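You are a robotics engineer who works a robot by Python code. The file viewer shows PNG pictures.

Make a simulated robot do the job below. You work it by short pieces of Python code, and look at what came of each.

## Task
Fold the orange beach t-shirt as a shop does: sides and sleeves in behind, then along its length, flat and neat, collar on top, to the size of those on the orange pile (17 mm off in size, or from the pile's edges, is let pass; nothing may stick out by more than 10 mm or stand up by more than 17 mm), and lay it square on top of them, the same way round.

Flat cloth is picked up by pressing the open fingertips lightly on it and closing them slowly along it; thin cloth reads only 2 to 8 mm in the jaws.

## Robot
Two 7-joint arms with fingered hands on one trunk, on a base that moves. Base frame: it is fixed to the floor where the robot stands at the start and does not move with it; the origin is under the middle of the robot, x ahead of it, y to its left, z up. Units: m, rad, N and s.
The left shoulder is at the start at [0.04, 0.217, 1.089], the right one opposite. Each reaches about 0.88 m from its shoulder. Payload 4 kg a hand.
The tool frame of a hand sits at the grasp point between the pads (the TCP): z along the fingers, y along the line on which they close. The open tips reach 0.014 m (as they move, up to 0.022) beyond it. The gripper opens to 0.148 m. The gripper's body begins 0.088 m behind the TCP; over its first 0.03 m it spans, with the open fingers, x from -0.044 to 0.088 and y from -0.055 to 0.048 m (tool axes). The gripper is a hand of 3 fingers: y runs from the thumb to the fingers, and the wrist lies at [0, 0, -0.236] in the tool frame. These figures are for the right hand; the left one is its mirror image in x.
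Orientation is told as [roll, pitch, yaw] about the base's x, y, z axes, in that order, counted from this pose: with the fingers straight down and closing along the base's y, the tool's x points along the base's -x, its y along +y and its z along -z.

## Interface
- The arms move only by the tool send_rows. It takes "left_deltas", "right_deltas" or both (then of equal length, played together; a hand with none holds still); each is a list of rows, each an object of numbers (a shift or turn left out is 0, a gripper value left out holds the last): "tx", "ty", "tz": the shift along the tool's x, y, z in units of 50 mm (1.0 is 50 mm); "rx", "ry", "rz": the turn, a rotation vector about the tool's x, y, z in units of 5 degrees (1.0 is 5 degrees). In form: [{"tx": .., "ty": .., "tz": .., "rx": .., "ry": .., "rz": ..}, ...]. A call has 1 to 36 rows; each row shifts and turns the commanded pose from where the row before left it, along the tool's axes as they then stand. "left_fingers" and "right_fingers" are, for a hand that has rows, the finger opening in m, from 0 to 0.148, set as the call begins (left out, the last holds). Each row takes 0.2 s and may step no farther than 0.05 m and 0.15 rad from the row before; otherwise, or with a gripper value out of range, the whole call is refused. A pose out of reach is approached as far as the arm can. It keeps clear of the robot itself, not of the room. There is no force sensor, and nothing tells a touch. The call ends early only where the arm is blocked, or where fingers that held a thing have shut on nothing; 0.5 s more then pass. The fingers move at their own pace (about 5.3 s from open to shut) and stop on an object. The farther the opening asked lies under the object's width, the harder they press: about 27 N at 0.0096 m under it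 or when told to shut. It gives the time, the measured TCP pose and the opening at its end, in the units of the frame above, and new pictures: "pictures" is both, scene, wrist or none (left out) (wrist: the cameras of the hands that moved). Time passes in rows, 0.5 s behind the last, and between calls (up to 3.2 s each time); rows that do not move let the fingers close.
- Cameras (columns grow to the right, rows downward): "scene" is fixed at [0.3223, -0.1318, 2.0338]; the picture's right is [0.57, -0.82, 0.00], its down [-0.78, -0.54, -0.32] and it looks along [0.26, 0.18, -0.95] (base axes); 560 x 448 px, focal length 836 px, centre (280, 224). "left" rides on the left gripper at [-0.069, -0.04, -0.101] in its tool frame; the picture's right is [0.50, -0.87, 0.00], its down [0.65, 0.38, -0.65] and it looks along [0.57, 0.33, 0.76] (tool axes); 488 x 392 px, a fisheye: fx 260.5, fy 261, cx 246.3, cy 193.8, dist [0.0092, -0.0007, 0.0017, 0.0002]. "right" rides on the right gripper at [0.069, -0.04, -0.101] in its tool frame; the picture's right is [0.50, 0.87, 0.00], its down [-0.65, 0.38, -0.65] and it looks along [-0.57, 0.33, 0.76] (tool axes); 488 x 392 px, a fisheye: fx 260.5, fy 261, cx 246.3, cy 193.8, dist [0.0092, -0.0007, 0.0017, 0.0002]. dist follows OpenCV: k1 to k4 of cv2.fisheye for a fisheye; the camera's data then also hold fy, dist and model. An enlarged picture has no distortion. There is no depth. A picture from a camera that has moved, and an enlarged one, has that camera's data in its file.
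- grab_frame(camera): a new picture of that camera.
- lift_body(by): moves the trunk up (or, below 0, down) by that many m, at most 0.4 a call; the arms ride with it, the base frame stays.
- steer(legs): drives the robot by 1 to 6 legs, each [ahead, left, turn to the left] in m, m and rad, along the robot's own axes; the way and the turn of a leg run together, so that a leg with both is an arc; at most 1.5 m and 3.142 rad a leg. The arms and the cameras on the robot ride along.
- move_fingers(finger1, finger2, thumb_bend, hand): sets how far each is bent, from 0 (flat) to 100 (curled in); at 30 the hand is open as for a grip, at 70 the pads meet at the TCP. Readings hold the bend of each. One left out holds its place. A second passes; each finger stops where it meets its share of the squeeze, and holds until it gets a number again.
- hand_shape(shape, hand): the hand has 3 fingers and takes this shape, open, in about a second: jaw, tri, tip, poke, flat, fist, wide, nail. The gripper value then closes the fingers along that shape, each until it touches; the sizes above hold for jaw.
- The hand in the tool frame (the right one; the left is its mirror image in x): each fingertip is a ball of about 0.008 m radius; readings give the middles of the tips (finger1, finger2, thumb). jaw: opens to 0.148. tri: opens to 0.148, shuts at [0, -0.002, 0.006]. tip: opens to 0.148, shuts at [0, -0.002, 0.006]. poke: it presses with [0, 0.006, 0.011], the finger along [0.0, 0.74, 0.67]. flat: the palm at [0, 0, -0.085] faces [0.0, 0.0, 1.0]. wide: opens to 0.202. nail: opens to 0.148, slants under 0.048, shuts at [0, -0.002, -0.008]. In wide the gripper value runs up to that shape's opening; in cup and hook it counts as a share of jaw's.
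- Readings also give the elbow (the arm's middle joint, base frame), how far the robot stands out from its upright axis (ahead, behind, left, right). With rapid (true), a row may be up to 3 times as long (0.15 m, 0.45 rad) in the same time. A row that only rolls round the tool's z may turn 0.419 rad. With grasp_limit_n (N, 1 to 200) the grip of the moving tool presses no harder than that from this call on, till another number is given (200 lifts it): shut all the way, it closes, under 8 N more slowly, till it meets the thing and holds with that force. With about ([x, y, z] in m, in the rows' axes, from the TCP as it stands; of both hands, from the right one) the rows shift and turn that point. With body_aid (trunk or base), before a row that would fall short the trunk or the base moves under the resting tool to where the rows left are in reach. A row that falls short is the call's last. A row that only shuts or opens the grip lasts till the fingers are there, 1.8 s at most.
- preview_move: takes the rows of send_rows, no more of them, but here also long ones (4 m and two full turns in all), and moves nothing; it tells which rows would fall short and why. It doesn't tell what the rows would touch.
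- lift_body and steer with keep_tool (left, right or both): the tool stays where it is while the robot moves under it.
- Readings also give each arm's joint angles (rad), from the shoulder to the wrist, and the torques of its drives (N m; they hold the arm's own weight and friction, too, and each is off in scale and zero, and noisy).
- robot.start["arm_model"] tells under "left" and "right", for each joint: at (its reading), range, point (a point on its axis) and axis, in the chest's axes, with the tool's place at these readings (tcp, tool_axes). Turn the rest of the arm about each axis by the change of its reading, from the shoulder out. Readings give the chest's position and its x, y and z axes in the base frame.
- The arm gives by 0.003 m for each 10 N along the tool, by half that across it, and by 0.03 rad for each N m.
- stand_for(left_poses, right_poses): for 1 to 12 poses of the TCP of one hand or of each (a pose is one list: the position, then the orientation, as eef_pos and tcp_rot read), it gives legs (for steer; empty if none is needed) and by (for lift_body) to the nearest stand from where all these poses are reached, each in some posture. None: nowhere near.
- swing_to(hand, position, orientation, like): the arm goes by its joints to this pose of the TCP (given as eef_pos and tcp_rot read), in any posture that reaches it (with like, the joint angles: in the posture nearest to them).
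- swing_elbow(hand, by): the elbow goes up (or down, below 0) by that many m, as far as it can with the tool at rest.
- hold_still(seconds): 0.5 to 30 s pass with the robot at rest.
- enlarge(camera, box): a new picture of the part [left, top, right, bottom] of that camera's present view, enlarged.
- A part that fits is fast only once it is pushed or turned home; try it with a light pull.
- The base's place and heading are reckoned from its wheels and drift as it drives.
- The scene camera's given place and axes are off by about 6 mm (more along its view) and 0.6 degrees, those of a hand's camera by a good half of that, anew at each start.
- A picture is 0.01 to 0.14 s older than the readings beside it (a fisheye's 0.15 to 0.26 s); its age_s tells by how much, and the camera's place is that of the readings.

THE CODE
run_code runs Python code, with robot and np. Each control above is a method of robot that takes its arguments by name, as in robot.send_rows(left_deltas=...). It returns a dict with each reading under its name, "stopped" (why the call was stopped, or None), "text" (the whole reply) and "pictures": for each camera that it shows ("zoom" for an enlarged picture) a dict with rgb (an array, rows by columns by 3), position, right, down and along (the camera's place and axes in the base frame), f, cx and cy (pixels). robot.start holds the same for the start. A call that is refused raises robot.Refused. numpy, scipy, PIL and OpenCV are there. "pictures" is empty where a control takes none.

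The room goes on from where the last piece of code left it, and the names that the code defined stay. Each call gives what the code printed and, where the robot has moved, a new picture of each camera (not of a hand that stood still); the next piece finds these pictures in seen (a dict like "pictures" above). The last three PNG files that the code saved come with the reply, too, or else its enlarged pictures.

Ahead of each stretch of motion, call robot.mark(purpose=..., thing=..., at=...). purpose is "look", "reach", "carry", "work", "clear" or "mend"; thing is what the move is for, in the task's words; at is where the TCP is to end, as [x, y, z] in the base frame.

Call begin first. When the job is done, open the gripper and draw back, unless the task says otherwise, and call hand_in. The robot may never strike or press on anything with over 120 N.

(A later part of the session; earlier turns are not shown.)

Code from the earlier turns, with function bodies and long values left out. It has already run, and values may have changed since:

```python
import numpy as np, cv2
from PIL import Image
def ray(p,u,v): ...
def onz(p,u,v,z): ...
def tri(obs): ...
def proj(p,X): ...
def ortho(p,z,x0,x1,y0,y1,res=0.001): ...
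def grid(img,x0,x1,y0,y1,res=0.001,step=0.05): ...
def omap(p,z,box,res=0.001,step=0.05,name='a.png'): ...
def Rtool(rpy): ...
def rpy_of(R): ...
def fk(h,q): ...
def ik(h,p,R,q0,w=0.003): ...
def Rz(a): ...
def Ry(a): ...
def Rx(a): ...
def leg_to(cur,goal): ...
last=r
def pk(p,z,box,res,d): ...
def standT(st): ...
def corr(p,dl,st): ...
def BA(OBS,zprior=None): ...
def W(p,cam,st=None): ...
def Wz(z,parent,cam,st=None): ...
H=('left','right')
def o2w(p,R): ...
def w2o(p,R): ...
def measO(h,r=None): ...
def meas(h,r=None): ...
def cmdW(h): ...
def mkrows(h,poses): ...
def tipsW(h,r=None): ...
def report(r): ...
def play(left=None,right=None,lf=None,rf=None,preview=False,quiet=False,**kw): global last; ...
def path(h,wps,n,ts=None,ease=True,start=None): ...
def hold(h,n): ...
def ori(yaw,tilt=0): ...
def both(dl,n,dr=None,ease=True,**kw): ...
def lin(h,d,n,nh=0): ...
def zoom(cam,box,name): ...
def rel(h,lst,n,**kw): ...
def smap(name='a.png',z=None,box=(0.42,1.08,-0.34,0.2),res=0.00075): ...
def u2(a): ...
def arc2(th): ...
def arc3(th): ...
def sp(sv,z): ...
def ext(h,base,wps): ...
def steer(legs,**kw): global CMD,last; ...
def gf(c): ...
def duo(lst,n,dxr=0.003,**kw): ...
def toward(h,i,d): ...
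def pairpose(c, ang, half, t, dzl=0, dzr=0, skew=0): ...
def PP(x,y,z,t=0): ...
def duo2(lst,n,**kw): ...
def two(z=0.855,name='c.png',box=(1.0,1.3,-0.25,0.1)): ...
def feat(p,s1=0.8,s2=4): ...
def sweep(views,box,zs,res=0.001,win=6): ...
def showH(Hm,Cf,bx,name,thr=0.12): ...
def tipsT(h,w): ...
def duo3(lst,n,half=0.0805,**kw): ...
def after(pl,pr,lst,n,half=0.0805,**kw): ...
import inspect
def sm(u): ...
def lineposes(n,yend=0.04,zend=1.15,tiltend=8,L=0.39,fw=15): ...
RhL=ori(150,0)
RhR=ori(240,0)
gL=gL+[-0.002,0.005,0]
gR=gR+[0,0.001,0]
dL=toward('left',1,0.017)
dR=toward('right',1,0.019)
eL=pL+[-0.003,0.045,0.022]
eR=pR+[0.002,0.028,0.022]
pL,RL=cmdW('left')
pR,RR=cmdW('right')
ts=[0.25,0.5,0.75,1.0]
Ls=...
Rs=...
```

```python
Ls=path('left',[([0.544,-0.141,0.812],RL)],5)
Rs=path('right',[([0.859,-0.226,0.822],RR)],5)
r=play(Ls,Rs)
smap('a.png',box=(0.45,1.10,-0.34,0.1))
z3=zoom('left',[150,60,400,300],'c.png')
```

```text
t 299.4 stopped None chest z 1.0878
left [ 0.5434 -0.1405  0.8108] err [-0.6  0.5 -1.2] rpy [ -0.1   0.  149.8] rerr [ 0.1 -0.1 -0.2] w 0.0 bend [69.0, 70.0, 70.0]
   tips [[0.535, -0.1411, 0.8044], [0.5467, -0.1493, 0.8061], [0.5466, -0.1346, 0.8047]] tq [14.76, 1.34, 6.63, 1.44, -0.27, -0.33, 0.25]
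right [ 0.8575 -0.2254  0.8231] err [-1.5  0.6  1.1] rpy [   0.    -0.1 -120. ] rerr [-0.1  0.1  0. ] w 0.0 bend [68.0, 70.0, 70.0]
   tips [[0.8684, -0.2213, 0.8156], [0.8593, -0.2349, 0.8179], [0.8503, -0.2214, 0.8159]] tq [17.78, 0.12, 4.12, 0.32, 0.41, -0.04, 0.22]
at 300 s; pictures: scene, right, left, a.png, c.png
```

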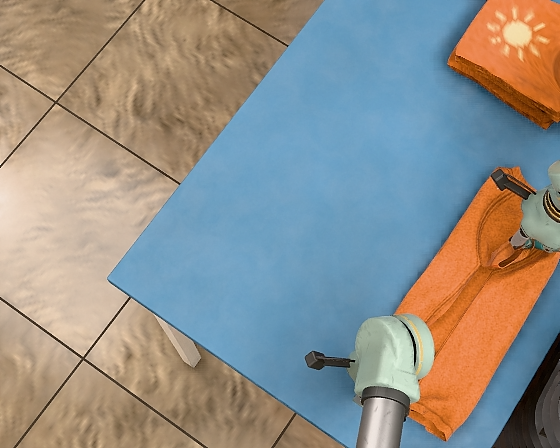

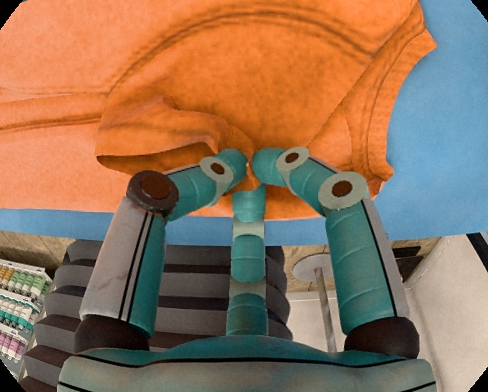

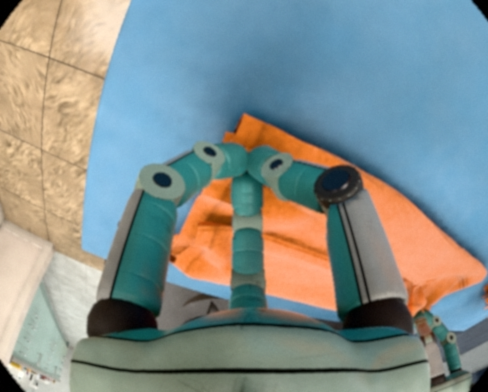

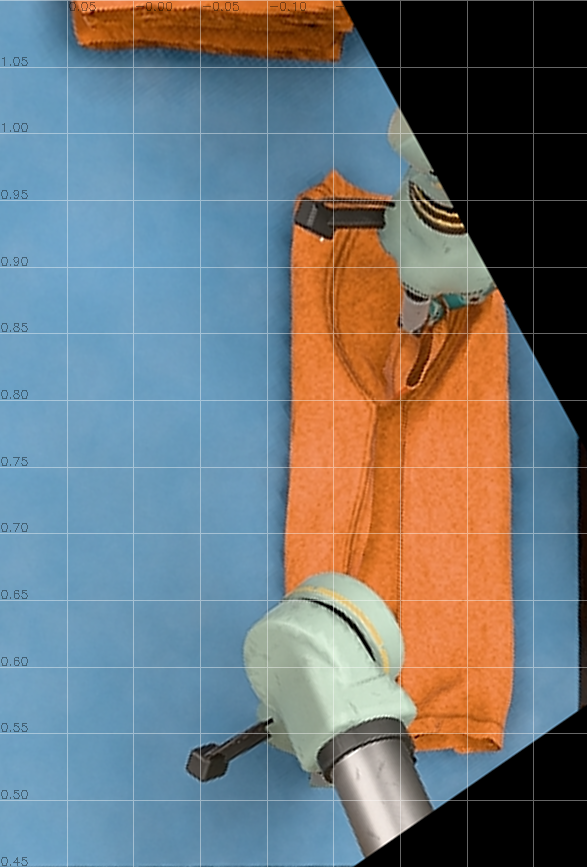

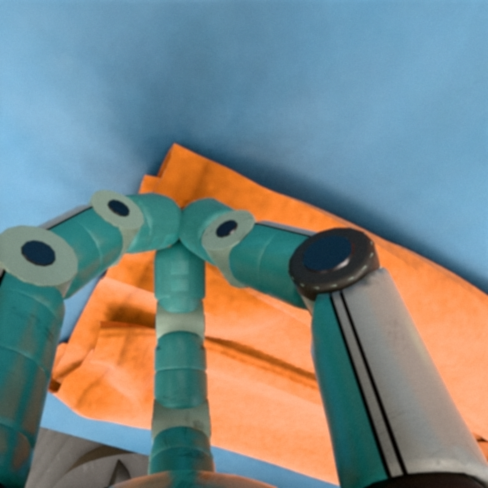

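```python
pL,RL=cmdW('left');pR,RR=cmdW('right')
robot.mark(purpose="clear",thing="orange t-shirt, let go of the second side fold",at=list(w2o(pR+[0,-0.035,0.06],np.eye(3))[0]))
Ls=path('left',[(pL+[-0.008,-0.020,0.0],RL)],7,ease=False);Ls+=path('left',[(pL+[-0.010,-0.032,0.012],RL),(pL+[-0.012,-0.04,0.06],RL)],6,start=Ls[-1])
Rs=path('right',[(pR+[0,-0.024,0.0],RR)],7,ease=False);Rs+=path('right',[(pR+[0,-0.038,0.010],RR),(pR+[0,-0.04,0.06],RR)],6,start=Rs[-1])
r=play(Ls,Rs,lf=0.036,rf=0.036)
smap('a.png',box=(0.45,1.10,-0.34,0.1))
omap(W(gf('right'),'right'),0.795,(0.66,1.02,-0.33,-0.05),0.0005,0.02,'b.png')
omap(W(gf('left'),'left'),0.795,(0.50,0.85,-0.33,-0.03),0.0005,0.02,'c.png')
```

```text
t 302.7 stopped None chest z 1.0877
left [ 0.531  -0.18    0.8715] err [-1.   1.  -0.5] rpy [ -0.1   0.  149.8] rerr [ 0.1 -0.1 -0.2] w 0.0373 bend [60.0, 60.0, 60.0]
   tips [[0.5052, -0.1802, 0.866], [0.5436, -0.2026, 0.8663], [0.5446, -0.1564, 0.8652]] tq [13.67, -0.97, 6.12, 0.12, -0.11, -0.29, 0.11]
right [ 0.8575 -0.2659  0.8824] err [-1.5  0.1  0.4] rpy [   0.    -0.1 -120. ] rerr [-0.1  0.1  0. ] w 0.0373 bend [60.0, 60.0, 60.0]
   tips [[0.8803, -0.2521, 0.8764], [0.8572, -0.2931, 0.8767], [0.8349, -0.2527, 0.876]] tq [17.94, -0.47, 3.83, -0.98, 0.39, -0.04, 0.21]
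at 303 s; pictures: scene, right, left, a.png, b.png, c.png
```

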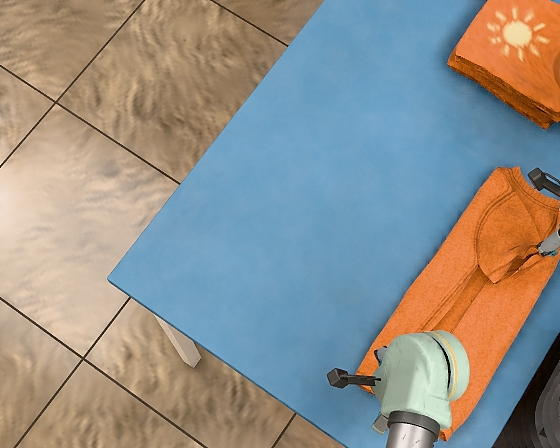

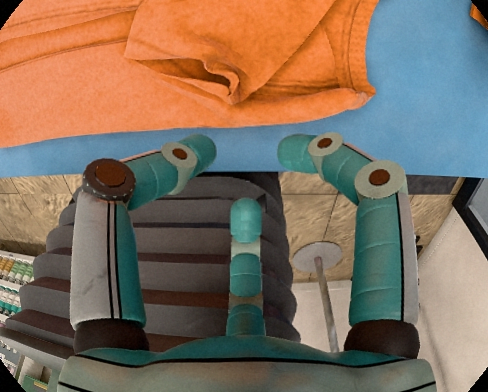

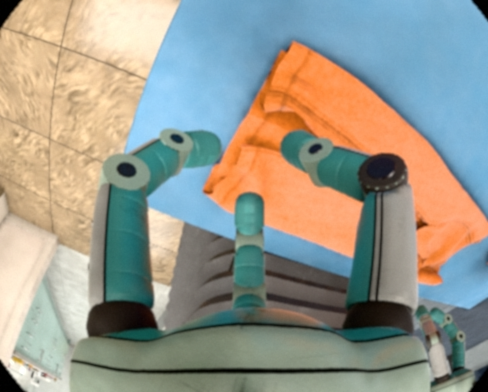

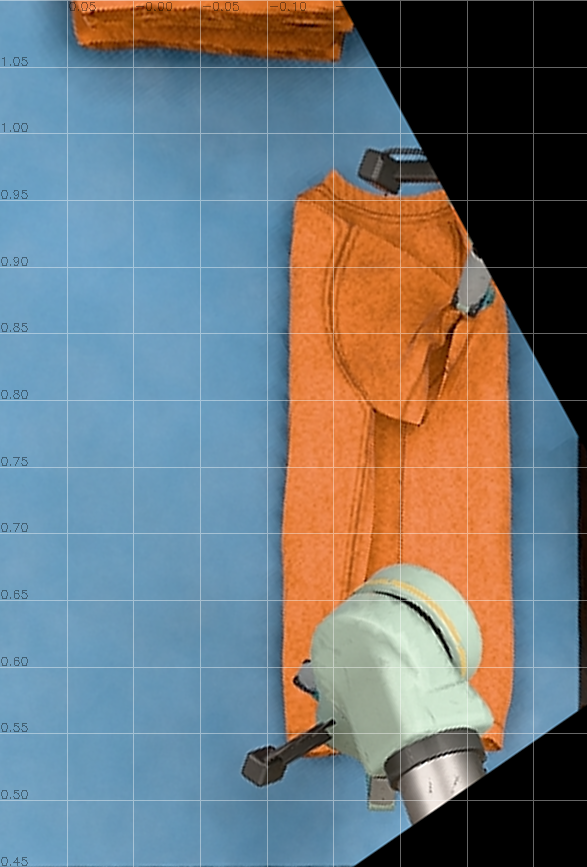

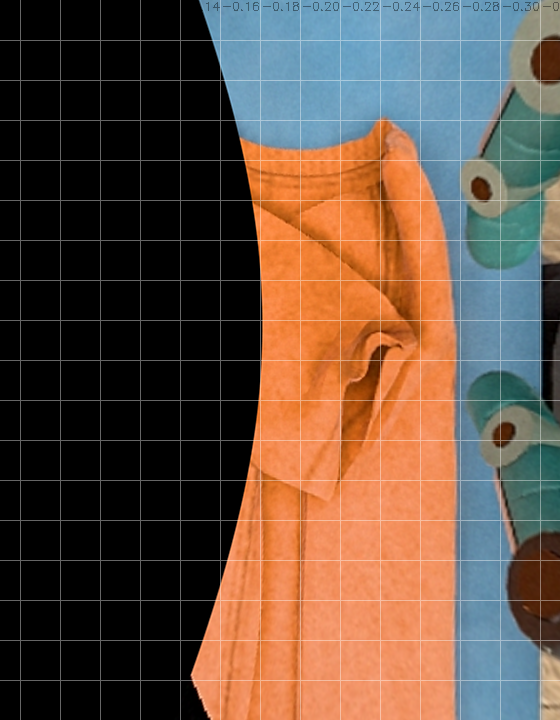

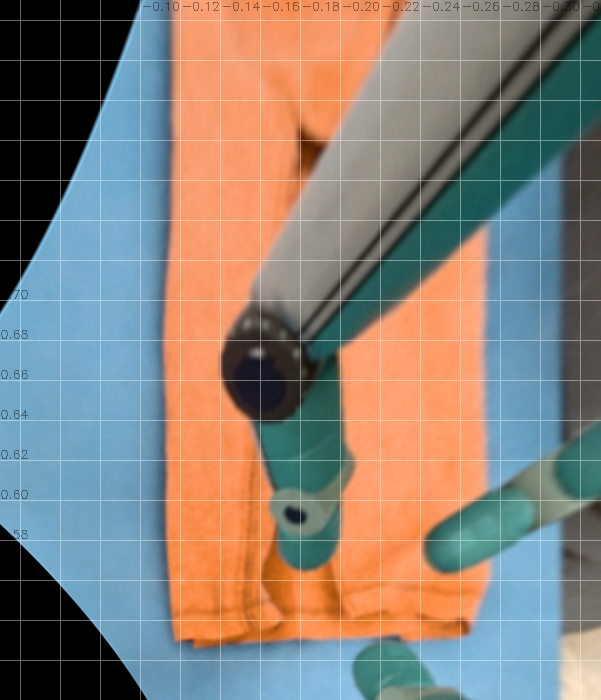

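```python
z2=zoom('right',[110,0,390,150],'a.png')
z3=zoom('left',[190,25,380,215],'b.png')
z1=zoom('scene',[440,160,560,300],'c.png')
```

```text
at 303 s; pictures: a.png, b.png, c.png
```

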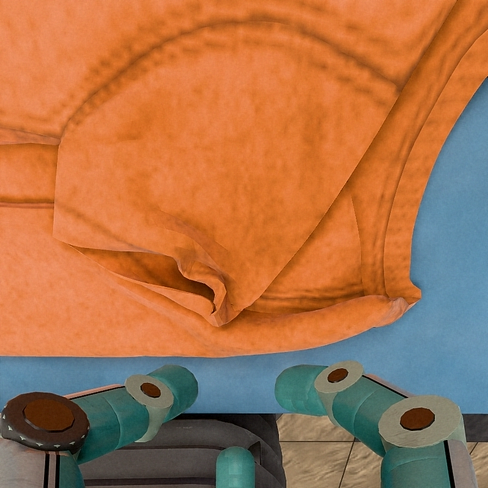

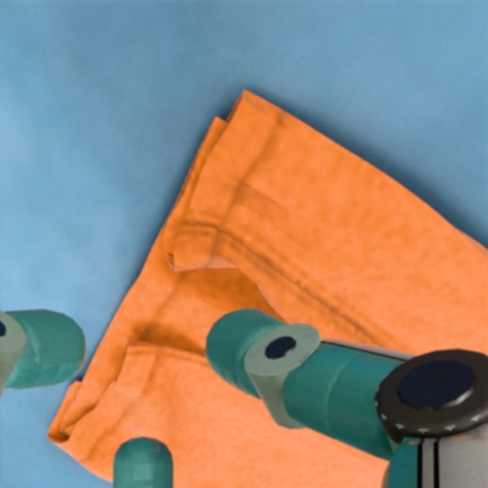

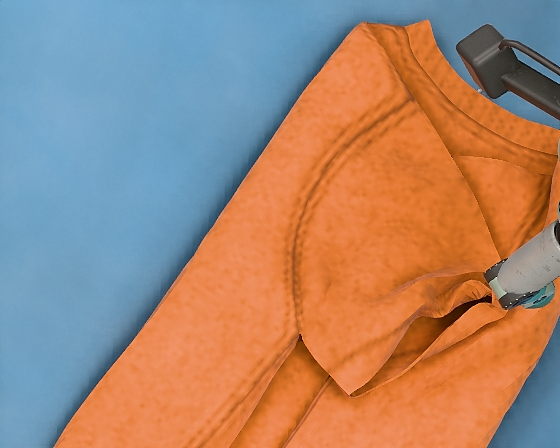

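```python
prr=gf('right');pss=gf('scene')
A=Wz(z2,prr,'right');B=Wz(z1,pss,'scene')
for nm,a,b in [('cuff low corner',(55,240),(350,396)),('armpit',(61,139),(300,335)),('ruck',(178,262),(447,303)),('far shoulder seam',(403,87),(417,101))]:
    print(nm,tri([(A,*a),(B,*b)]))
```

```text
cuff low corner (array([ 0.774 , -0.2147,  0.8025]), [0.0002, 0.0002])
armpit (array([ 0.7877, -0.1799,  0.7992]), [0.0003, 0.0003])
ruck (array([ 0.8339, -0.2251,  0.8148]), [0.0036, 0.0036])
far shoulder seam (array([ 0.9196, -0.1661,  0.8087]), [0.0009, 0.0009])
at 303 s; pictures: none, as the robot has not moved
```

```python
am=robot.start['arm_model']
for h in H:
    print(h,np.degrees(last[h+'_joint angles'] if h+'_joint angles' in last else [0]).round(0))
print([k for k in last.keys()])
print(type(am['left']),am['left'] if not isinstance(am['left'],dict) else {k:(v if k!='joints' else [(j['at'],j['range']) for j in v]) for k,v in am['left'].items()})
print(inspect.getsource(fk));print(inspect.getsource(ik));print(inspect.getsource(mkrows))
```

```text
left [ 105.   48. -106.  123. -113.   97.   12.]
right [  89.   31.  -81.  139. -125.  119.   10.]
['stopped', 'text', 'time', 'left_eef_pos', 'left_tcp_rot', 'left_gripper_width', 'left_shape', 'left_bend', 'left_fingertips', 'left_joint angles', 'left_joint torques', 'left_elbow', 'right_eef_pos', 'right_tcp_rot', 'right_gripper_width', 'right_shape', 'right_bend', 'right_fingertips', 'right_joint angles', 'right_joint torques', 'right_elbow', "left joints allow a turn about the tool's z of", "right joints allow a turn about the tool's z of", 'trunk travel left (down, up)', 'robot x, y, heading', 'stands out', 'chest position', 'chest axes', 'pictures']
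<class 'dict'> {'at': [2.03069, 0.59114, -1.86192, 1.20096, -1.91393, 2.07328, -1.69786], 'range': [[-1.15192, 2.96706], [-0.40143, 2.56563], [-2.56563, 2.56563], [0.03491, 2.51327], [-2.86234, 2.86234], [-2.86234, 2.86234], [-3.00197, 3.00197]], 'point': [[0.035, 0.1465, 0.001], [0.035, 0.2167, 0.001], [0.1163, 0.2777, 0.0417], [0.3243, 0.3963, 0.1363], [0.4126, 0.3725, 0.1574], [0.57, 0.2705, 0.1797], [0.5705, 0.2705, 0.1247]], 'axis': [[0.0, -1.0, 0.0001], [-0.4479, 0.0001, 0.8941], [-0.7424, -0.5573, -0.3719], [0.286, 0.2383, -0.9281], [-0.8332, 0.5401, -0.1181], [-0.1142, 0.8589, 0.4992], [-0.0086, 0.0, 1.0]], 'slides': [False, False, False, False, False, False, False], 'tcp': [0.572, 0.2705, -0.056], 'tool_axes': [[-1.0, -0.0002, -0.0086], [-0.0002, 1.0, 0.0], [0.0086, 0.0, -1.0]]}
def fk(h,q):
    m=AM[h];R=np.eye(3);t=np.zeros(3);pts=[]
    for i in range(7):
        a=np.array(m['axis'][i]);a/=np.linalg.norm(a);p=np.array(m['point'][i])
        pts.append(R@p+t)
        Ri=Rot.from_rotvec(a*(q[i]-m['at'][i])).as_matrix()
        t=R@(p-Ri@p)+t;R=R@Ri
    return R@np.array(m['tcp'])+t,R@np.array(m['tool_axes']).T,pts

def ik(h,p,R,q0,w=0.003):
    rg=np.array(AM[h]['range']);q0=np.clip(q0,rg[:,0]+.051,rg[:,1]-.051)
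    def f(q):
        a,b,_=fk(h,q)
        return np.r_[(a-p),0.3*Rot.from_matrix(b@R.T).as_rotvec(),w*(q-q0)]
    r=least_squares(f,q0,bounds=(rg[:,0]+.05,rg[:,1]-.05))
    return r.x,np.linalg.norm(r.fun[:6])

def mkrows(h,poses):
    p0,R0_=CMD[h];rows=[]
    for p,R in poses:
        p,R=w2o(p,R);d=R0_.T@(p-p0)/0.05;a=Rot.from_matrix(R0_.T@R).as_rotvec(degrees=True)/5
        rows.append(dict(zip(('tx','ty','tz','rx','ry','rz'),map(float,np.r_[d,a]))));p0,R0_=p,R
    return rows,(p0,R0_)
at 303 s; pictures: none, as the robot has not moved
```

```python
def pv(Ls,Rs):
    a={}
    if Ls is not None:a['left_deltas']=mkrows('left',Ls)[0]
    if Rs is not None:a['right_deltas']=mkrows('right',Rs)[0]
    t=robot.preview_move(**a)['text'];return '\n'.join(l for l in t.split('\n') if 'fingertips at' not in l)
RfL=ori(180);RnR=ori(360)
for sh in [(0,0),(0,-0.06),(-0.05,-0.10),(-0.10,-0.10),(0,-0.14)]:
    s=np.r_[sh,0]
    Ls=[(np.array([0.55,-0.10,0.88])-s,RfL)]*2+[(np.array(p)-s,RfL) for p in [[0.55,-0.115,0.80],[0.60,-0.125,0.9],[0.68,-0.125,0.98],[0.78,-0.125,0.9],[0.86,-0.125,0.82],[0.92,-0.125,0.82]]]
    Rs=[(np.array([0.75,-0.28,0.88])-s,ori(300)),(np.array([0.56,-0.28,0.88])-s,RnR)]+[(np.array(p)-s,RnR) for p in [[0.55,-0.28,0.80],[0.60,-0.27,0.9],[0.68,-0.27,0.98],[0.78,-0.27,0.9],[0.86,-0.27,0.82],[0.92,-0.27,0.82]]]
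    print(sh,pv(Ls,Rs))
```

```text
(0, 0) every row is in reach
(0, -0.06) every row is in reach
(-0.05, -0.1) left hand would fall short: row 7, 8 (row 7: joint 2 at its end (1 is at the shoulder); short by 0.008 m and 0.0 rad; no clear posture reaches the last pose from here; it does with the base 0.071 m ahead and -0.071 to the left; it does with the tool turned by [0.349, -0.401, 0.0] rad about the base axes; with body_aid the robot looks for a place from which the rows are in reach)
(-0.1, -0.1) left hand would fall short: row 7, 8 (row 7: joint 2 at its end (1 is at the shoulder); short by 0.076 m and 0.0 rad; no clear posture reaches the last pose from here; it does with the base 0.0 m ahead and -0.2 to the left; it does with the tool turned by [0.349, -0.401, 0.0] rad about the base axes; with body_aid the robot looks for a place from which the rows are in reach)
(0, -0.14) left hand would fall short: row 7, 8 (row 7: joint 2 at its end (1 is at the shoulder); short by 0.007 m and 0.0 rad; no clear posture reaches the last pose from here; it does with the base 0.071 m ahead and -0.071 to the left; it does with the tool turned by [0.524, -0.035, 0.0] rad about the base axes; with body_aid the robot looks for a place from which the rows are in reach)
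at 303 s; pictures: scene
```

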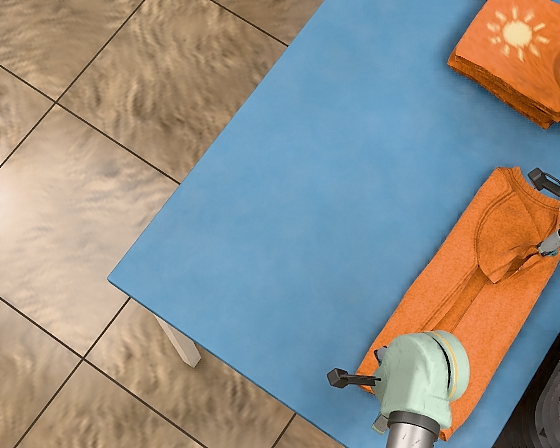

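```python
pL,RL=cmdW('left');pR,RR=cmdW('right')
TL=tipsT('left',0.044)@RfL.T;TR=tipsT('right',0.044)@RnR.T
print(TL,TR)
gL=np.array([0.547,-0.117,0.7925]);gR=np.array([0.549,-0.272,0.7925])
robot.mark(purpose="work",thing="orange t-shirt, stroke the cuff flat",at=list(w2o([0.846,-0.255,0.821],np.eye(3))[0]))
Rs=path('right',[([0.867,-0.203,0.85],RR),([0.863,-0.207,0.824],RR),([0.848,-0.252,0.821],RR),([0.838,-0.262,0.86],ori(246))],14,ts=[0.3,0.45,0.8,1.0])
Ls=path('left',[(gL+[0,0,0.05],RfL)],14)
r=play(Ls,Rs,lf=0.044)
z2=zoom('right',[90,0,400,200],'a.png')
```

```text
[[-0.026 -0.015 -0.006]
 [ 0.026 -0.015 -0.006]
 [ 0.     0.03  -0.006]] [[-0.026  0.015 -0.006]
 [ 0.026  0.015 -0.006]
 [-0.    -0.03  -0.006]]
t 306.0 stopped None chest z 1.088
left [ 0.5461 -0.1153  0.8418] err [-0.9  1.7 -0.7] rpy [   0.1    0.  -179.9] rerr [-0.1 -0.   0.1] w 0.0451 bend [58.0, 58.0, 58.0]
   tips [[0.5201, -0.1304, 0.8357], [0.5722, -0.1302, 0.8362], [0.546, -0.0845, 0.8362]] tq [15.7, 0.36, 7.42, 0.04, -0.28, -0.17, 0.25]
right [ 0.8363 -0.2615  0.8604] err [-1.7  0.5  0.4] rpy [  -0.     0.1 -114.1] rerr [ 0.1 -0.  -0.1] w 0.0373 bend [60.0, 60.0, 60.0]
   tips [[0.8576, -0.2455, 0.8544], [0.8388, -0.2886, 0.8547], [0.8125, -0.2508, 0.854]] tq [18.54, -0.3, 4.09, -0.68, 0.4, 0.01, 0.2]
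at 306 s; pictures: scene, right, left, a.png
```

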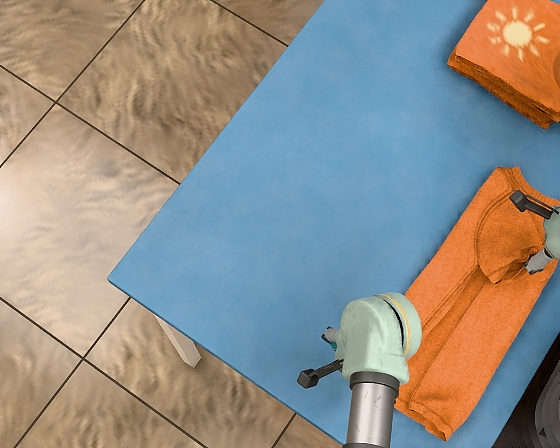

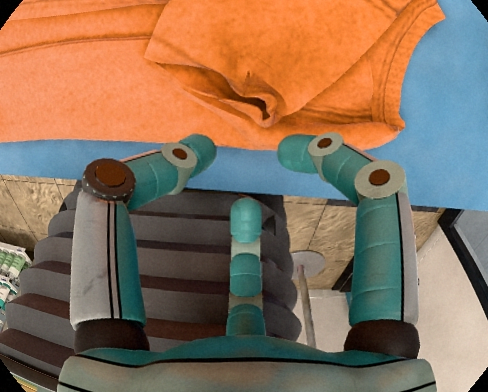

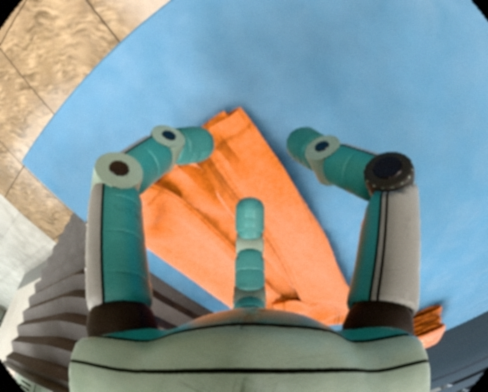

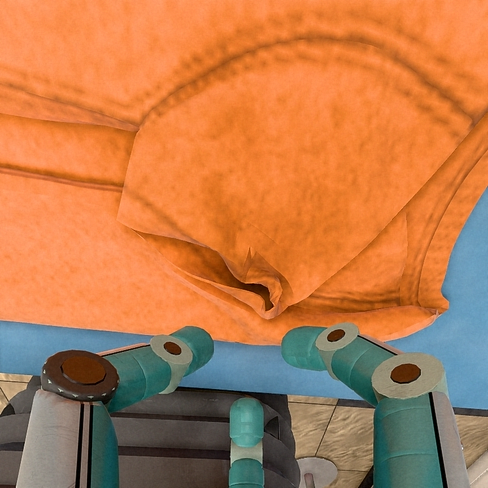

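```python
robot.mark(purpose="reach",thing="orange t-shirt, the hem corners",at=list(w2o(gR,np.eye(3))[0]))
Rs=path('right',[([0.76,-0.262,0.885],ori(290)),([0.66,-0.268,0.882],ori(338)),(gR+[0.02,0,0.06],RnR),(gR+[0,0,0.04],RnR)],20,ts=[0.33,0.62,0.86,1.0])
Ls=path('left',[(gL+[0,0,0.04],RfL)],20)
t=pv(Ls,Rs);print(t)
if t.startswith('every'):
    r=play(Ls,Rs,rf=0.044)
    omap(W(gf('right'),'right'),0.790,(0.48,0.68,-0.33,-0.13),0.0004,0.02,'b.png')
    omap(W(gf('left'),'left'),0.790,(0.48,0.68,-0.25,-0.05),0.0004,0.02,'c.png')
```

```text
every row is in reach
Traceback (most recent call last):
  File "code116", line 7, in <module>
    r=play(Ls,Rs,rf=0.044)
  File "code11", line 35, in play
    r=robot.send_rows(**a,**kw);last=r;CMD.update(ends)
Refused: row 8 steps farther than a row can; nothing moved
at 306 s; pictures: scene
```

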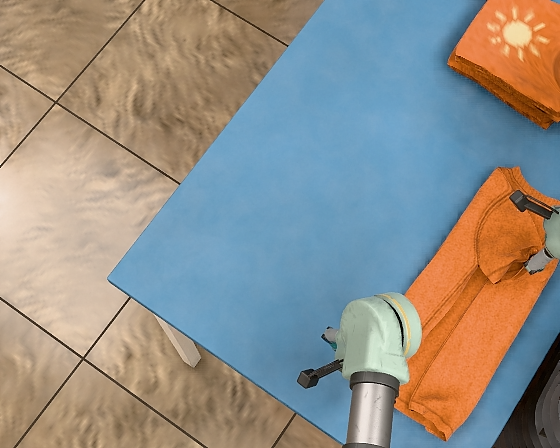

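```python
def stepmax(h,ps):
    rows=mkrows(h,ps)[0];return max(np.linalg.norm([r_['tx'],r_['ty'],r_['tz']])*0.05 for r_ in rows),max(np.radians(5)*np.linalg.norm([r_['rx'],r_['ry'],r_['rz']]) for r_ in rows)
Rs=path('right',[([0.76,-0.262,0.885],ori(288)),([0.66,-0.268,0.882],ori(326)),(gR+[0.022,0,0.06],ori(354)),(gR+[0,0,0.04],RnR)],21,ts=[0.33,0.62,0.86,1.0])
Ls=path('left',[(gL+[0,0,0.04],RfL)],21)
print(stepmax('right',Rs))
if stepmax('right',Rs)[1]<0.149:
    r=play(Ls,Rs,rf=0.044)
    omap(W(gf('right'),'right'),0.790,(0.48,0.68,-0.33,-0.13),0.0004,0.02,'b.png')
    omap(W(gf('left'),'left'),0.790,(0.48,0.68,-0.25,-0.05),0.0004,0.02,'c.png')
```

```text
(np.float64(0.023997516788419933), np.float64(0.13606821292947976))
t 311.5 stopped None chest z 1.0876
left [ 0.5471 -0.1156  0.8313] err [ 0.1  1.4 -1.2] rpy [   0.     0.  -179.9] rerr [0.  0.  0.1] w 0.0451 bend [58.0, 58.0, 58.0]
   tips [[0.521, -0.1308, 0.8252], [0.5731, -0.1305, 0.8257], [0.5469, -0.0848, 0.8258]] tq [16.0, 0.8, 6.49, 1.25, -0.26, -0.19, 0.27]
right [ 0.5469 -0.272   0.8331] err [-2.1  0.   0.6] rpy [ 0.  -0.3  0.1] rerr [ 0.  -0.3  0.1] w 0.0443 bend [58.0, 58.0, 58.0]
   tips [[0.5205, -0.257, 0.8276], [0.5726, -0.2571, 0.8273], [0.5475, -0.3017, 0.8277]] tq [17.99, 1.45, 4.92, -0.88, 0.41, -0.01, 0.19]
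at 312 s; pictures: scene, right, left, b.png, c.png
```

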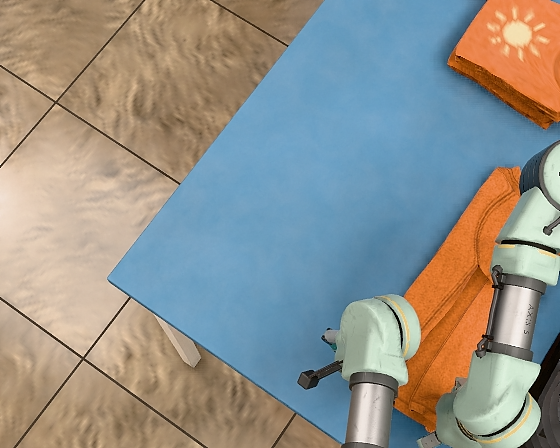

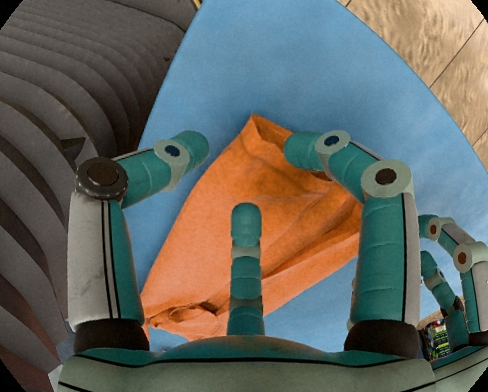

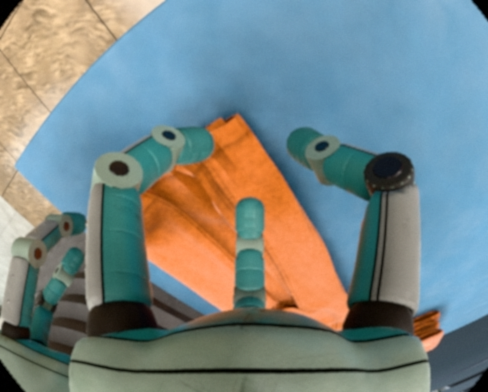

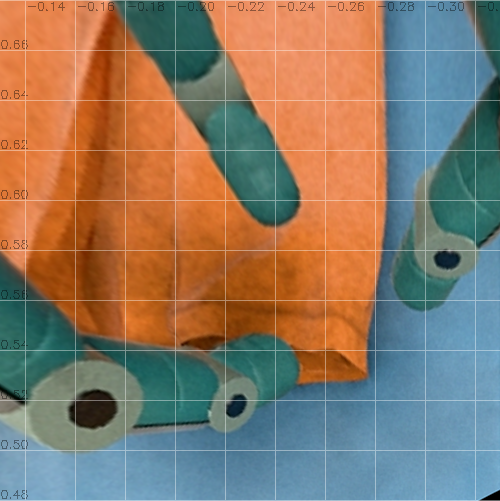

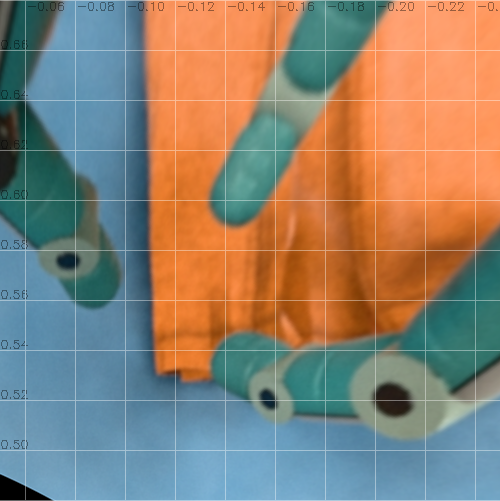

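```python
gL=np.array([0.546,-0.1155,0.7925]);gR=np.array([0.548,-0.275,0.7925])
Ls=path('left',[(gL,RfL)],5);Rs=path('right',[(gR,RnR)],5)
r=play(Ls+[Ls[-1]],Rs+[Rs[-1]])
dL=toward('left',1,0.0205);dR=toward('right',1,0.0205)
print(dL,dR)
r=play(lin('left',dL,8,4),lin('right',dR,8,4),lf=0.0,rf=0.0,grasp_limit_n=14)
z3=zoom('left',[170,90,340,240],'a.png')
z2=zoom('right',[170,90,340,240],'b.png')
```

```text
t 312.9 stopped None chest z 1.0879
left [ 0.5477 -0.1152  0.7964] err [1.7 0.3 3.9] rpy [   0.1    0.3 -180. ] rerr [-0.1 -0.3  0. ] w 0.0459 bend [58.0, 59.0, 58.0]
   tips [[0.5217, -0.1303, 0.7902], [0.5723, -0.1305, 0.7922], [0.5477, -0.0844, 0.7908]] tq [12.45, 2.22, 3.88, 0.51, -0.63, -0.43, 0.1]
right [ 0.547  -0.2748  0.7963] err [-1.   0.2  3.8] rpy [ 0.3 -0.4  0.1] rerr [ 0.3 -0.4  0.1] w 0.0448 bend [58.0, 59.0, 58.0]
   tips [[0.5206, -0.2598, 0.7908], [0.5728, -0.2603, 0.7914], [0.5475, -0.3044, 0.7908]] tq [14.22, -0.68, 3.27, -0.69, 0.5, -0.36, 0.19]
[ 0.0174 -0.0109  0.    ] [0.0179 0.01   0.    ]
t 315.7 stopped None chest z 1.0877
left [ 0.5633 -0.1254  0.7959] err [-0.   0.9  3.4] rpy [  -0.1    0.1 -179.9] rerr [ 0.1 -0.1  0.1] w 0.0024 bend [69.0, 69.0, 70.0]
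   tips [[0.5546, -0.1295, 0.7882], [0.5723, -0.1317, 0.7919], [0.5639, -0.1182, 0.7905]] tq [11.77, 0.86, 3.71, 1.59, -0.13, -0.52, 0.13]
right [ 0.5628 -0.2661  0.7965] err [-3.1 -1.1  4. ] rpy [ 0.2 -0.1  0.2] rerr [ 0.2 -0.1  0.2] w 0.0 bend [68.0, 69.0, 70.0]
   tips [[0.554, -0.2606, 0.7896], [0.5713, -0.2586, 0.7924], [0.5629, -0.2725, 0.7896]] tq [15.05, 1.61, 2.1, -0.3, 0.44, 0.27, 0.23]
at 316 s; pictures: scene, right, left, a.png, b.png
```

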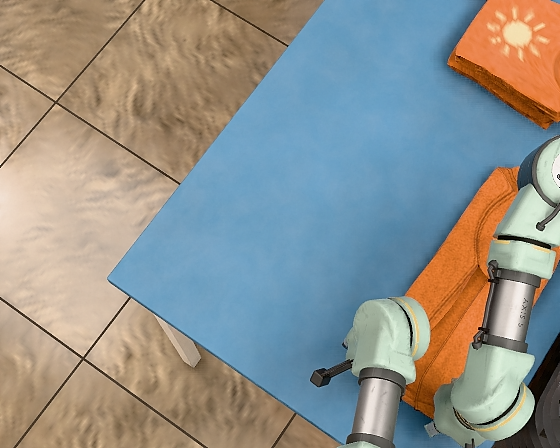

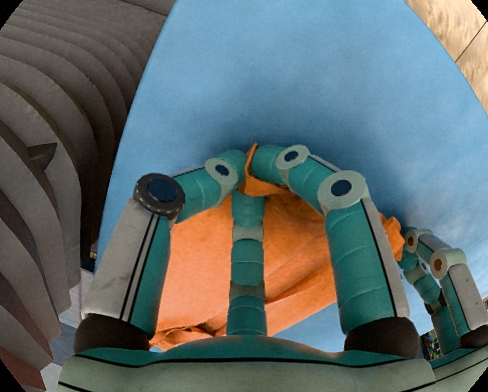

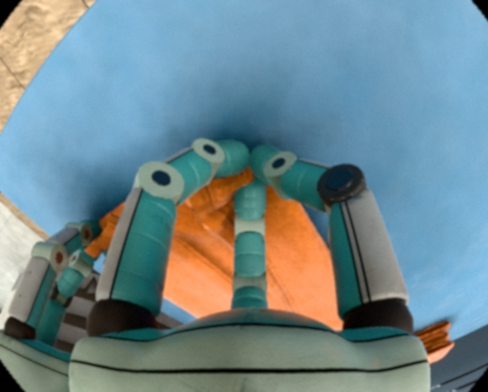

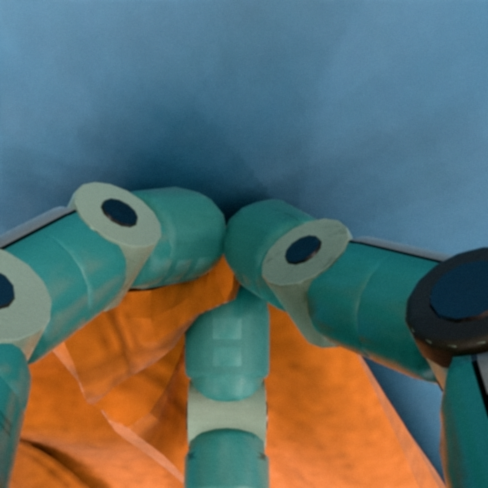

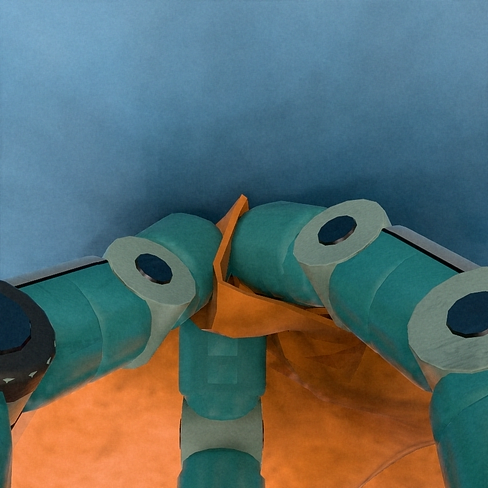

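```python
pL,RL=cmdW('left');pR,RR=cmdW('right')
yL=-0.127;yR=-0.268
robot.mark(purpose="work",thing="orange t-shirt, fold the hem half over along its length",at=list(w2o([0.83,yR,0.825],np.eye(3))[0]))
wp=[(0.570,0.835),(0.600,0.915),(0.655,0.985)]
Ls=path('left',[([x,yL,z],RL) for x,z in wp],13);Rs=path('right',[([x+0.002,yR,z],RR) for x,z in wp],13)
t=pv(Ls,Rs);print(t)
if t.startswith('every'):
    r=play(Ls,Rs)
    smap('a.png',box=(0.45,1.10,-0.34,0.1))
```

```text
every row is in reach
t 318.8 stopped None chest z 1.0889
left [ 0.655  -0.1265  0.9842] err [-0.   0.5 -0.8] rpy [   0.     0.  -179.9] rerr [0.  0.  0.1] w 0.0022 bend [69.0, 69.0, 70.0]
   tips [[0.6462, -0.1306, 0.9765], [0.6639, -0.1328, 0.9802], [0.6555, -0.1193, 0.9788]] tq [16.86, 0.68, 5.82, -1.02, -0.19, -0.24, 0.24]
right [ 0.6551 -0.2681  0.9855] err [-1.9 -0.1  0.5] rpy [-0.  -0.2  0.2] rerr [ 0.  -0.2  0.2] w 0.0 bend [68.0, 69.0, 70.0]
   tips [[0.6463, -0.2626, 0.9786], [0.6636, -0.2607, 0.9814], [0.6551, -0.2727, 0.9786]] tq [18.61, 3.03, 4.69, -2.62, 0.46, 0.03, 0.16]
at 319 s; pictures: scene, right, left, a.png
```

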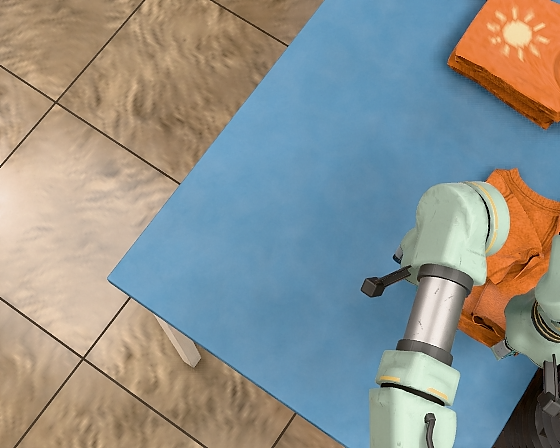

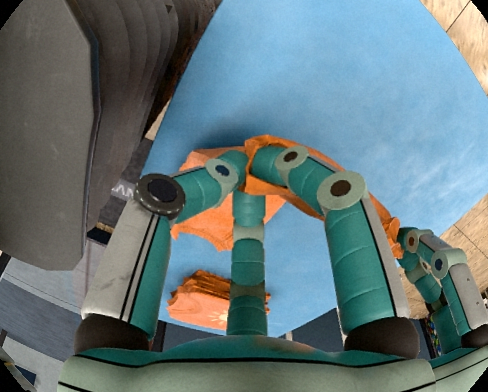

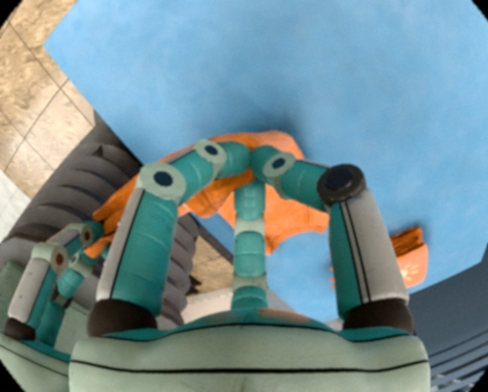

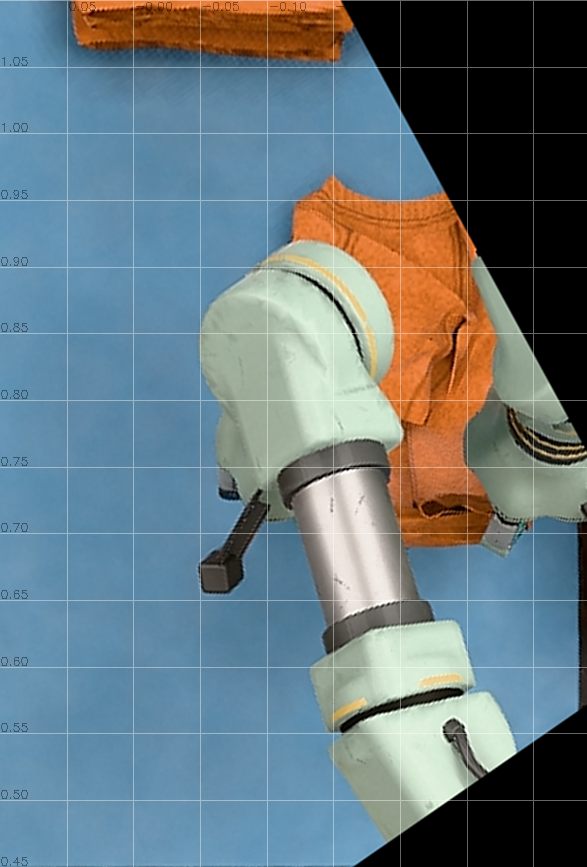

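```python
wp=[(0.755,0.972),(0.838,0.916),(0.898,0.845)]
Ls=path('left',[([x,yL,z],RL) for x,z in wp],15);Rs=path('right',[([x+0.002,yR,z],RR) for x,z in wp],15)
t=pv(Ls,Rs);print(t)
if t.startswith('every'):
    r=play(Ls,Rs)
    smap('a.png',box=(0.6,1.10,-0.34,0.1))
    omap(W(gf('right'),'right'),0.790,(0.74,1.04,-0.33,-0.08),0.0005,0.02,'b.png')
    omap(W(gf('left'),'left'),0.790,(0.74,1.04,-0.33,-0.08),0.0005,0.02,'c.png')
```

```text
every row is in reach
t 323.5 stopped None chest z 1.0878
left [ 0.8984 -0.1264  0.8451] err [0.4 0.6 0.1] rpy [  -0.1    0.3 -179.9] rerr [ 0.1 -0.3  0.1] w 0.0022 bend [69.0, 69.0, 70.0]
   tips [[0.8896, -0.1305, 0.8373], [0.9073, -0.1327, 0.8411], [0.8989, -0.1192, 0.8397]] tq [17.6, 2.53, 6.31, 0.51, -0.23, -0.38, 0.27]
right [ 0.8982 -0.2674  0.8459] err [-1.8  0.6  0.9] rpy [ 0.  -0.2  0.1] rerr [ 0.  -0.2  0.1] w 0.0 bend [68.0, 69.0, 70.0]
   tips [[0.8894, -0.2619, 0.839], [0.9067, -0.26, 0.8418], [0.8982, -0.272, 0.839]] tq [16.14, -0.76, 3.63, -0.51, 0.42, -0.06, 0.14]
at 324 s; pictures: scene, right, left, a.png, b.png, c.png
```

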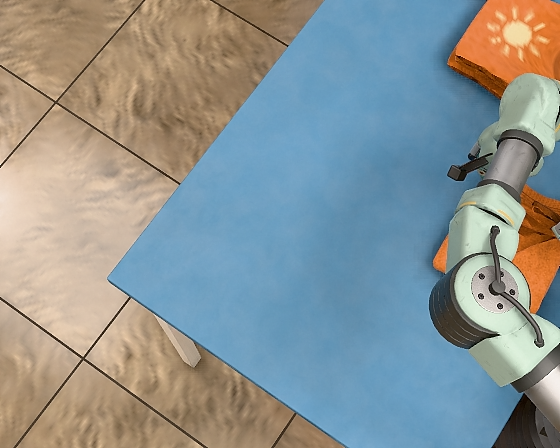

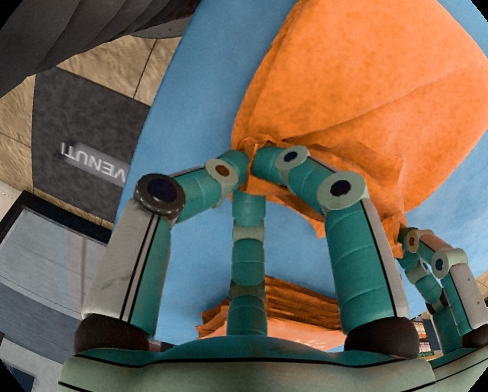

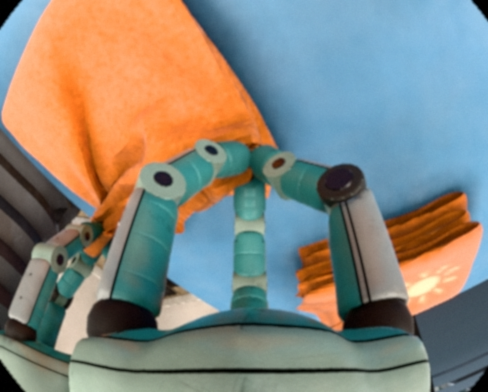

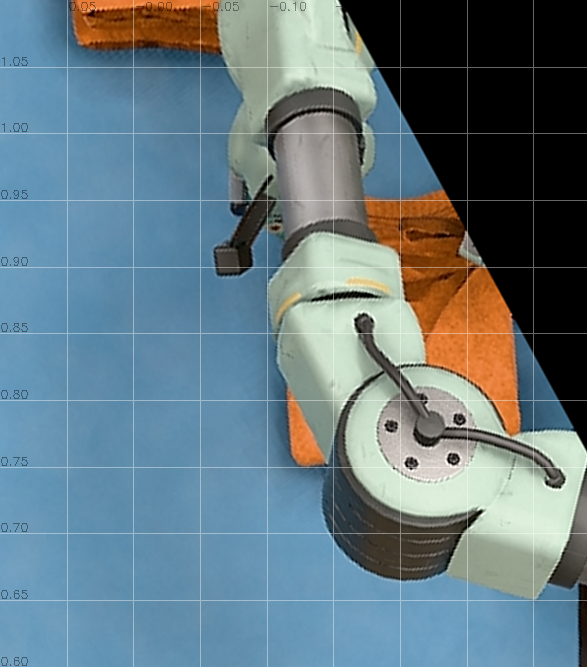

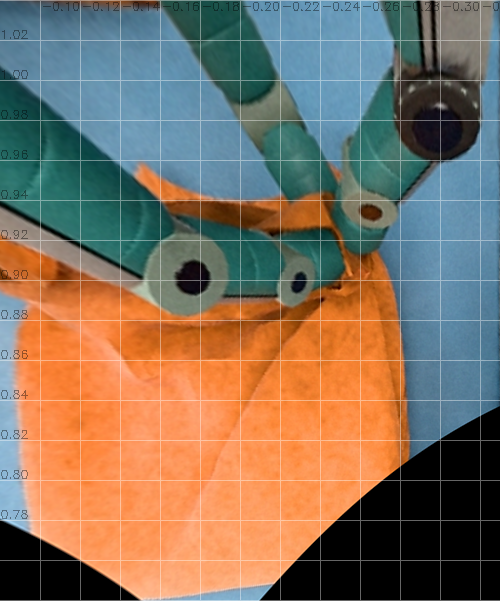

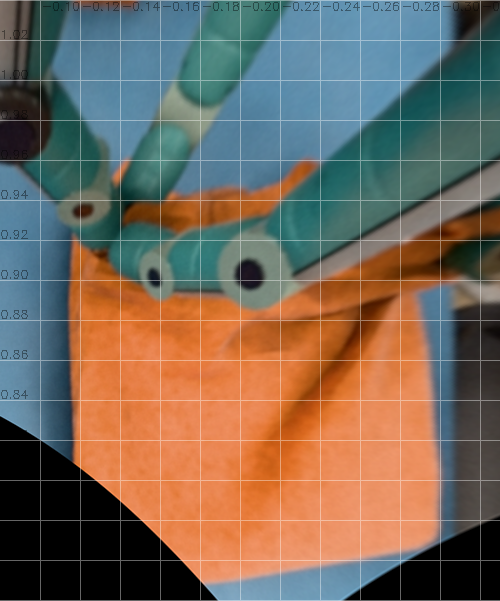

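```python
z3=zoom('left',[0,0,260,240],'a.png')
z2=zoom('right',[220,0,488,260],'b.png')
z1=zoom('scene',[420,180,560,330],'c.png')
```

```text
at 324 s; pictures: a.png, b.png, c.png
```

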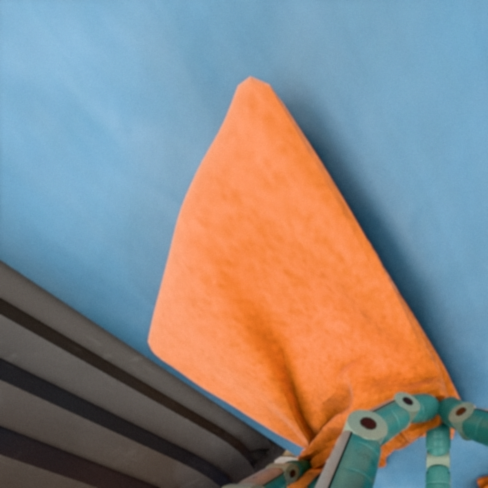

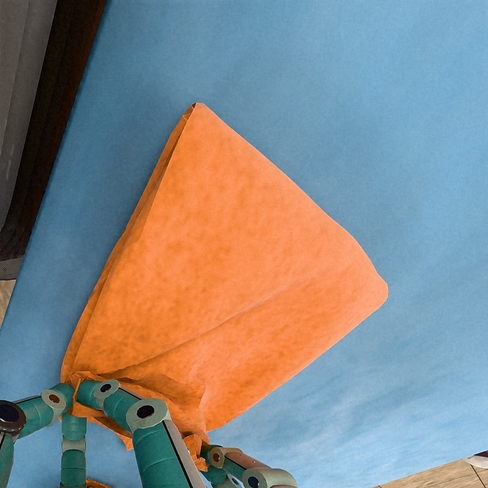

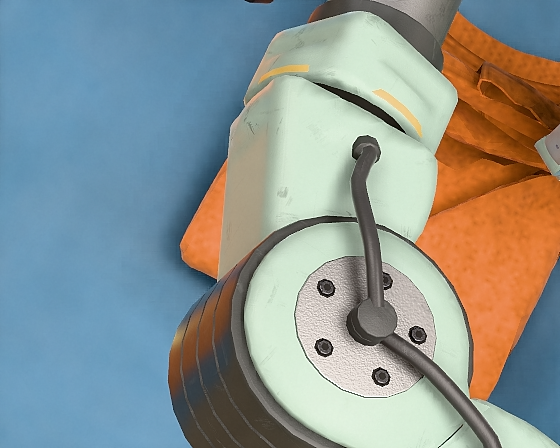

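```python
pll=gf('left');prr=gf('right');pss=gf('scene')
A=Wz(z3,pll,'left');B=Wz(z2,prr,'right');C=Wz(z1,pss,'scene')
print('near',tri([(A,149,345),(B,198,103)]))
print('far',tri([(A,251,77),(B,388,292),(C,181,250)]))
print('mid',tri([(A,180,212),(B,330,215)]))
omap(A,0.805,(0.70,0.98,-0.33,-0.08),0.0005,0.02,'a.png');omap(B,0.805,(0.70,0.98,-0.33,-0.08),0.0005,0.02,'b.png')
Image.fromarray(np.hstack([np.array(Image.open('a.png')),np.array(Image.open('b.png'))])).save('c.png')
import os;os.remove('a.png');os.remove('b.png')
```

```text
near (array([ 0.7678, -0.2839,  0.799 ]), [0.004, 0.004])
far (array([ 0.7492, -0.1226,  0.7997]), [0.0032, 0.0033, 0.0003])
mid (array([ 0.7491, -0.1921,  0.7935]), [0.0024, 0.0024])
at 324 s; pictures: c.png
```

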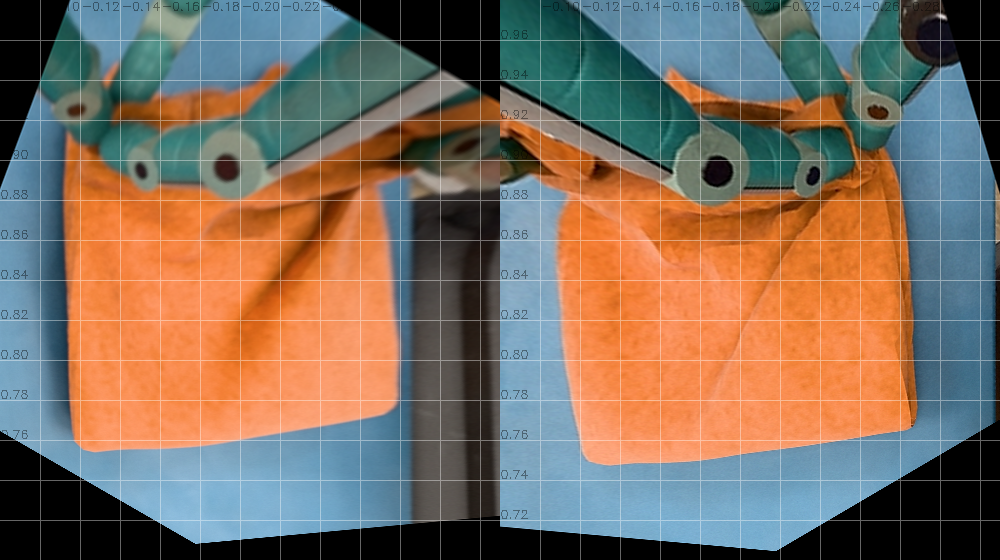

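```python
robot.mark(purpose="mend",thing="orange t-shirt, reopen the length fold to move its near corner",at=list(w2o([0.60,yR,0.885],np.eye(3))[0]))
wp=[(0.85,0.925),(0.765,0.978),(0.675,0.955),(0.598,0.882)]
Ls=path('left',[([x,yL,z],RL) for x,z in wp],16);Rs=path('right',[([x+0.002,yR,z],RR) for x,z in wp],16)
r=play(Ls,Rs)
smap('a.png',box=(0.5,1.10,-0.34,0.1))
```

```text
t 328.0 stopped None chest z 1.0877
left [ 0.5978 -0.1264  0.8817] err [-0.2  0.6 -0.3] rpy [   0.1    0.  -179.9] rerr [-0.1 -0.   0.1] w 0.0022 bend [69.0, 69.0, 70.0]
   tips [[0.5889, -0.1294, 0.875], [0.6067, -0.1327, 0.8777], [0.5983, -0.1192, 0.8763]] tq [16.79, 0.46, 6.51, -0.45, -0.18, -0.29, 0.04]
right [ 0.5984 -0.268   0.8824] err [-1.6 -0.   0.4] rpy [ 0.  -0.3  0.1] rerr [ 0.  -0.3  0.1] w 0.0 bend [68.0, 69.0, 70.0]
   tips [[0.5896, -0.2625, 0.8755], [0.6069, -0.2606, 0.8783], [0.5984, -0.2726, 0.8755]] tq [17.99, 2.4, 4.74, -1.01, 0.39, -0.07, 0.22]
at 328 s; pictures: scene, right, left, a.png
```

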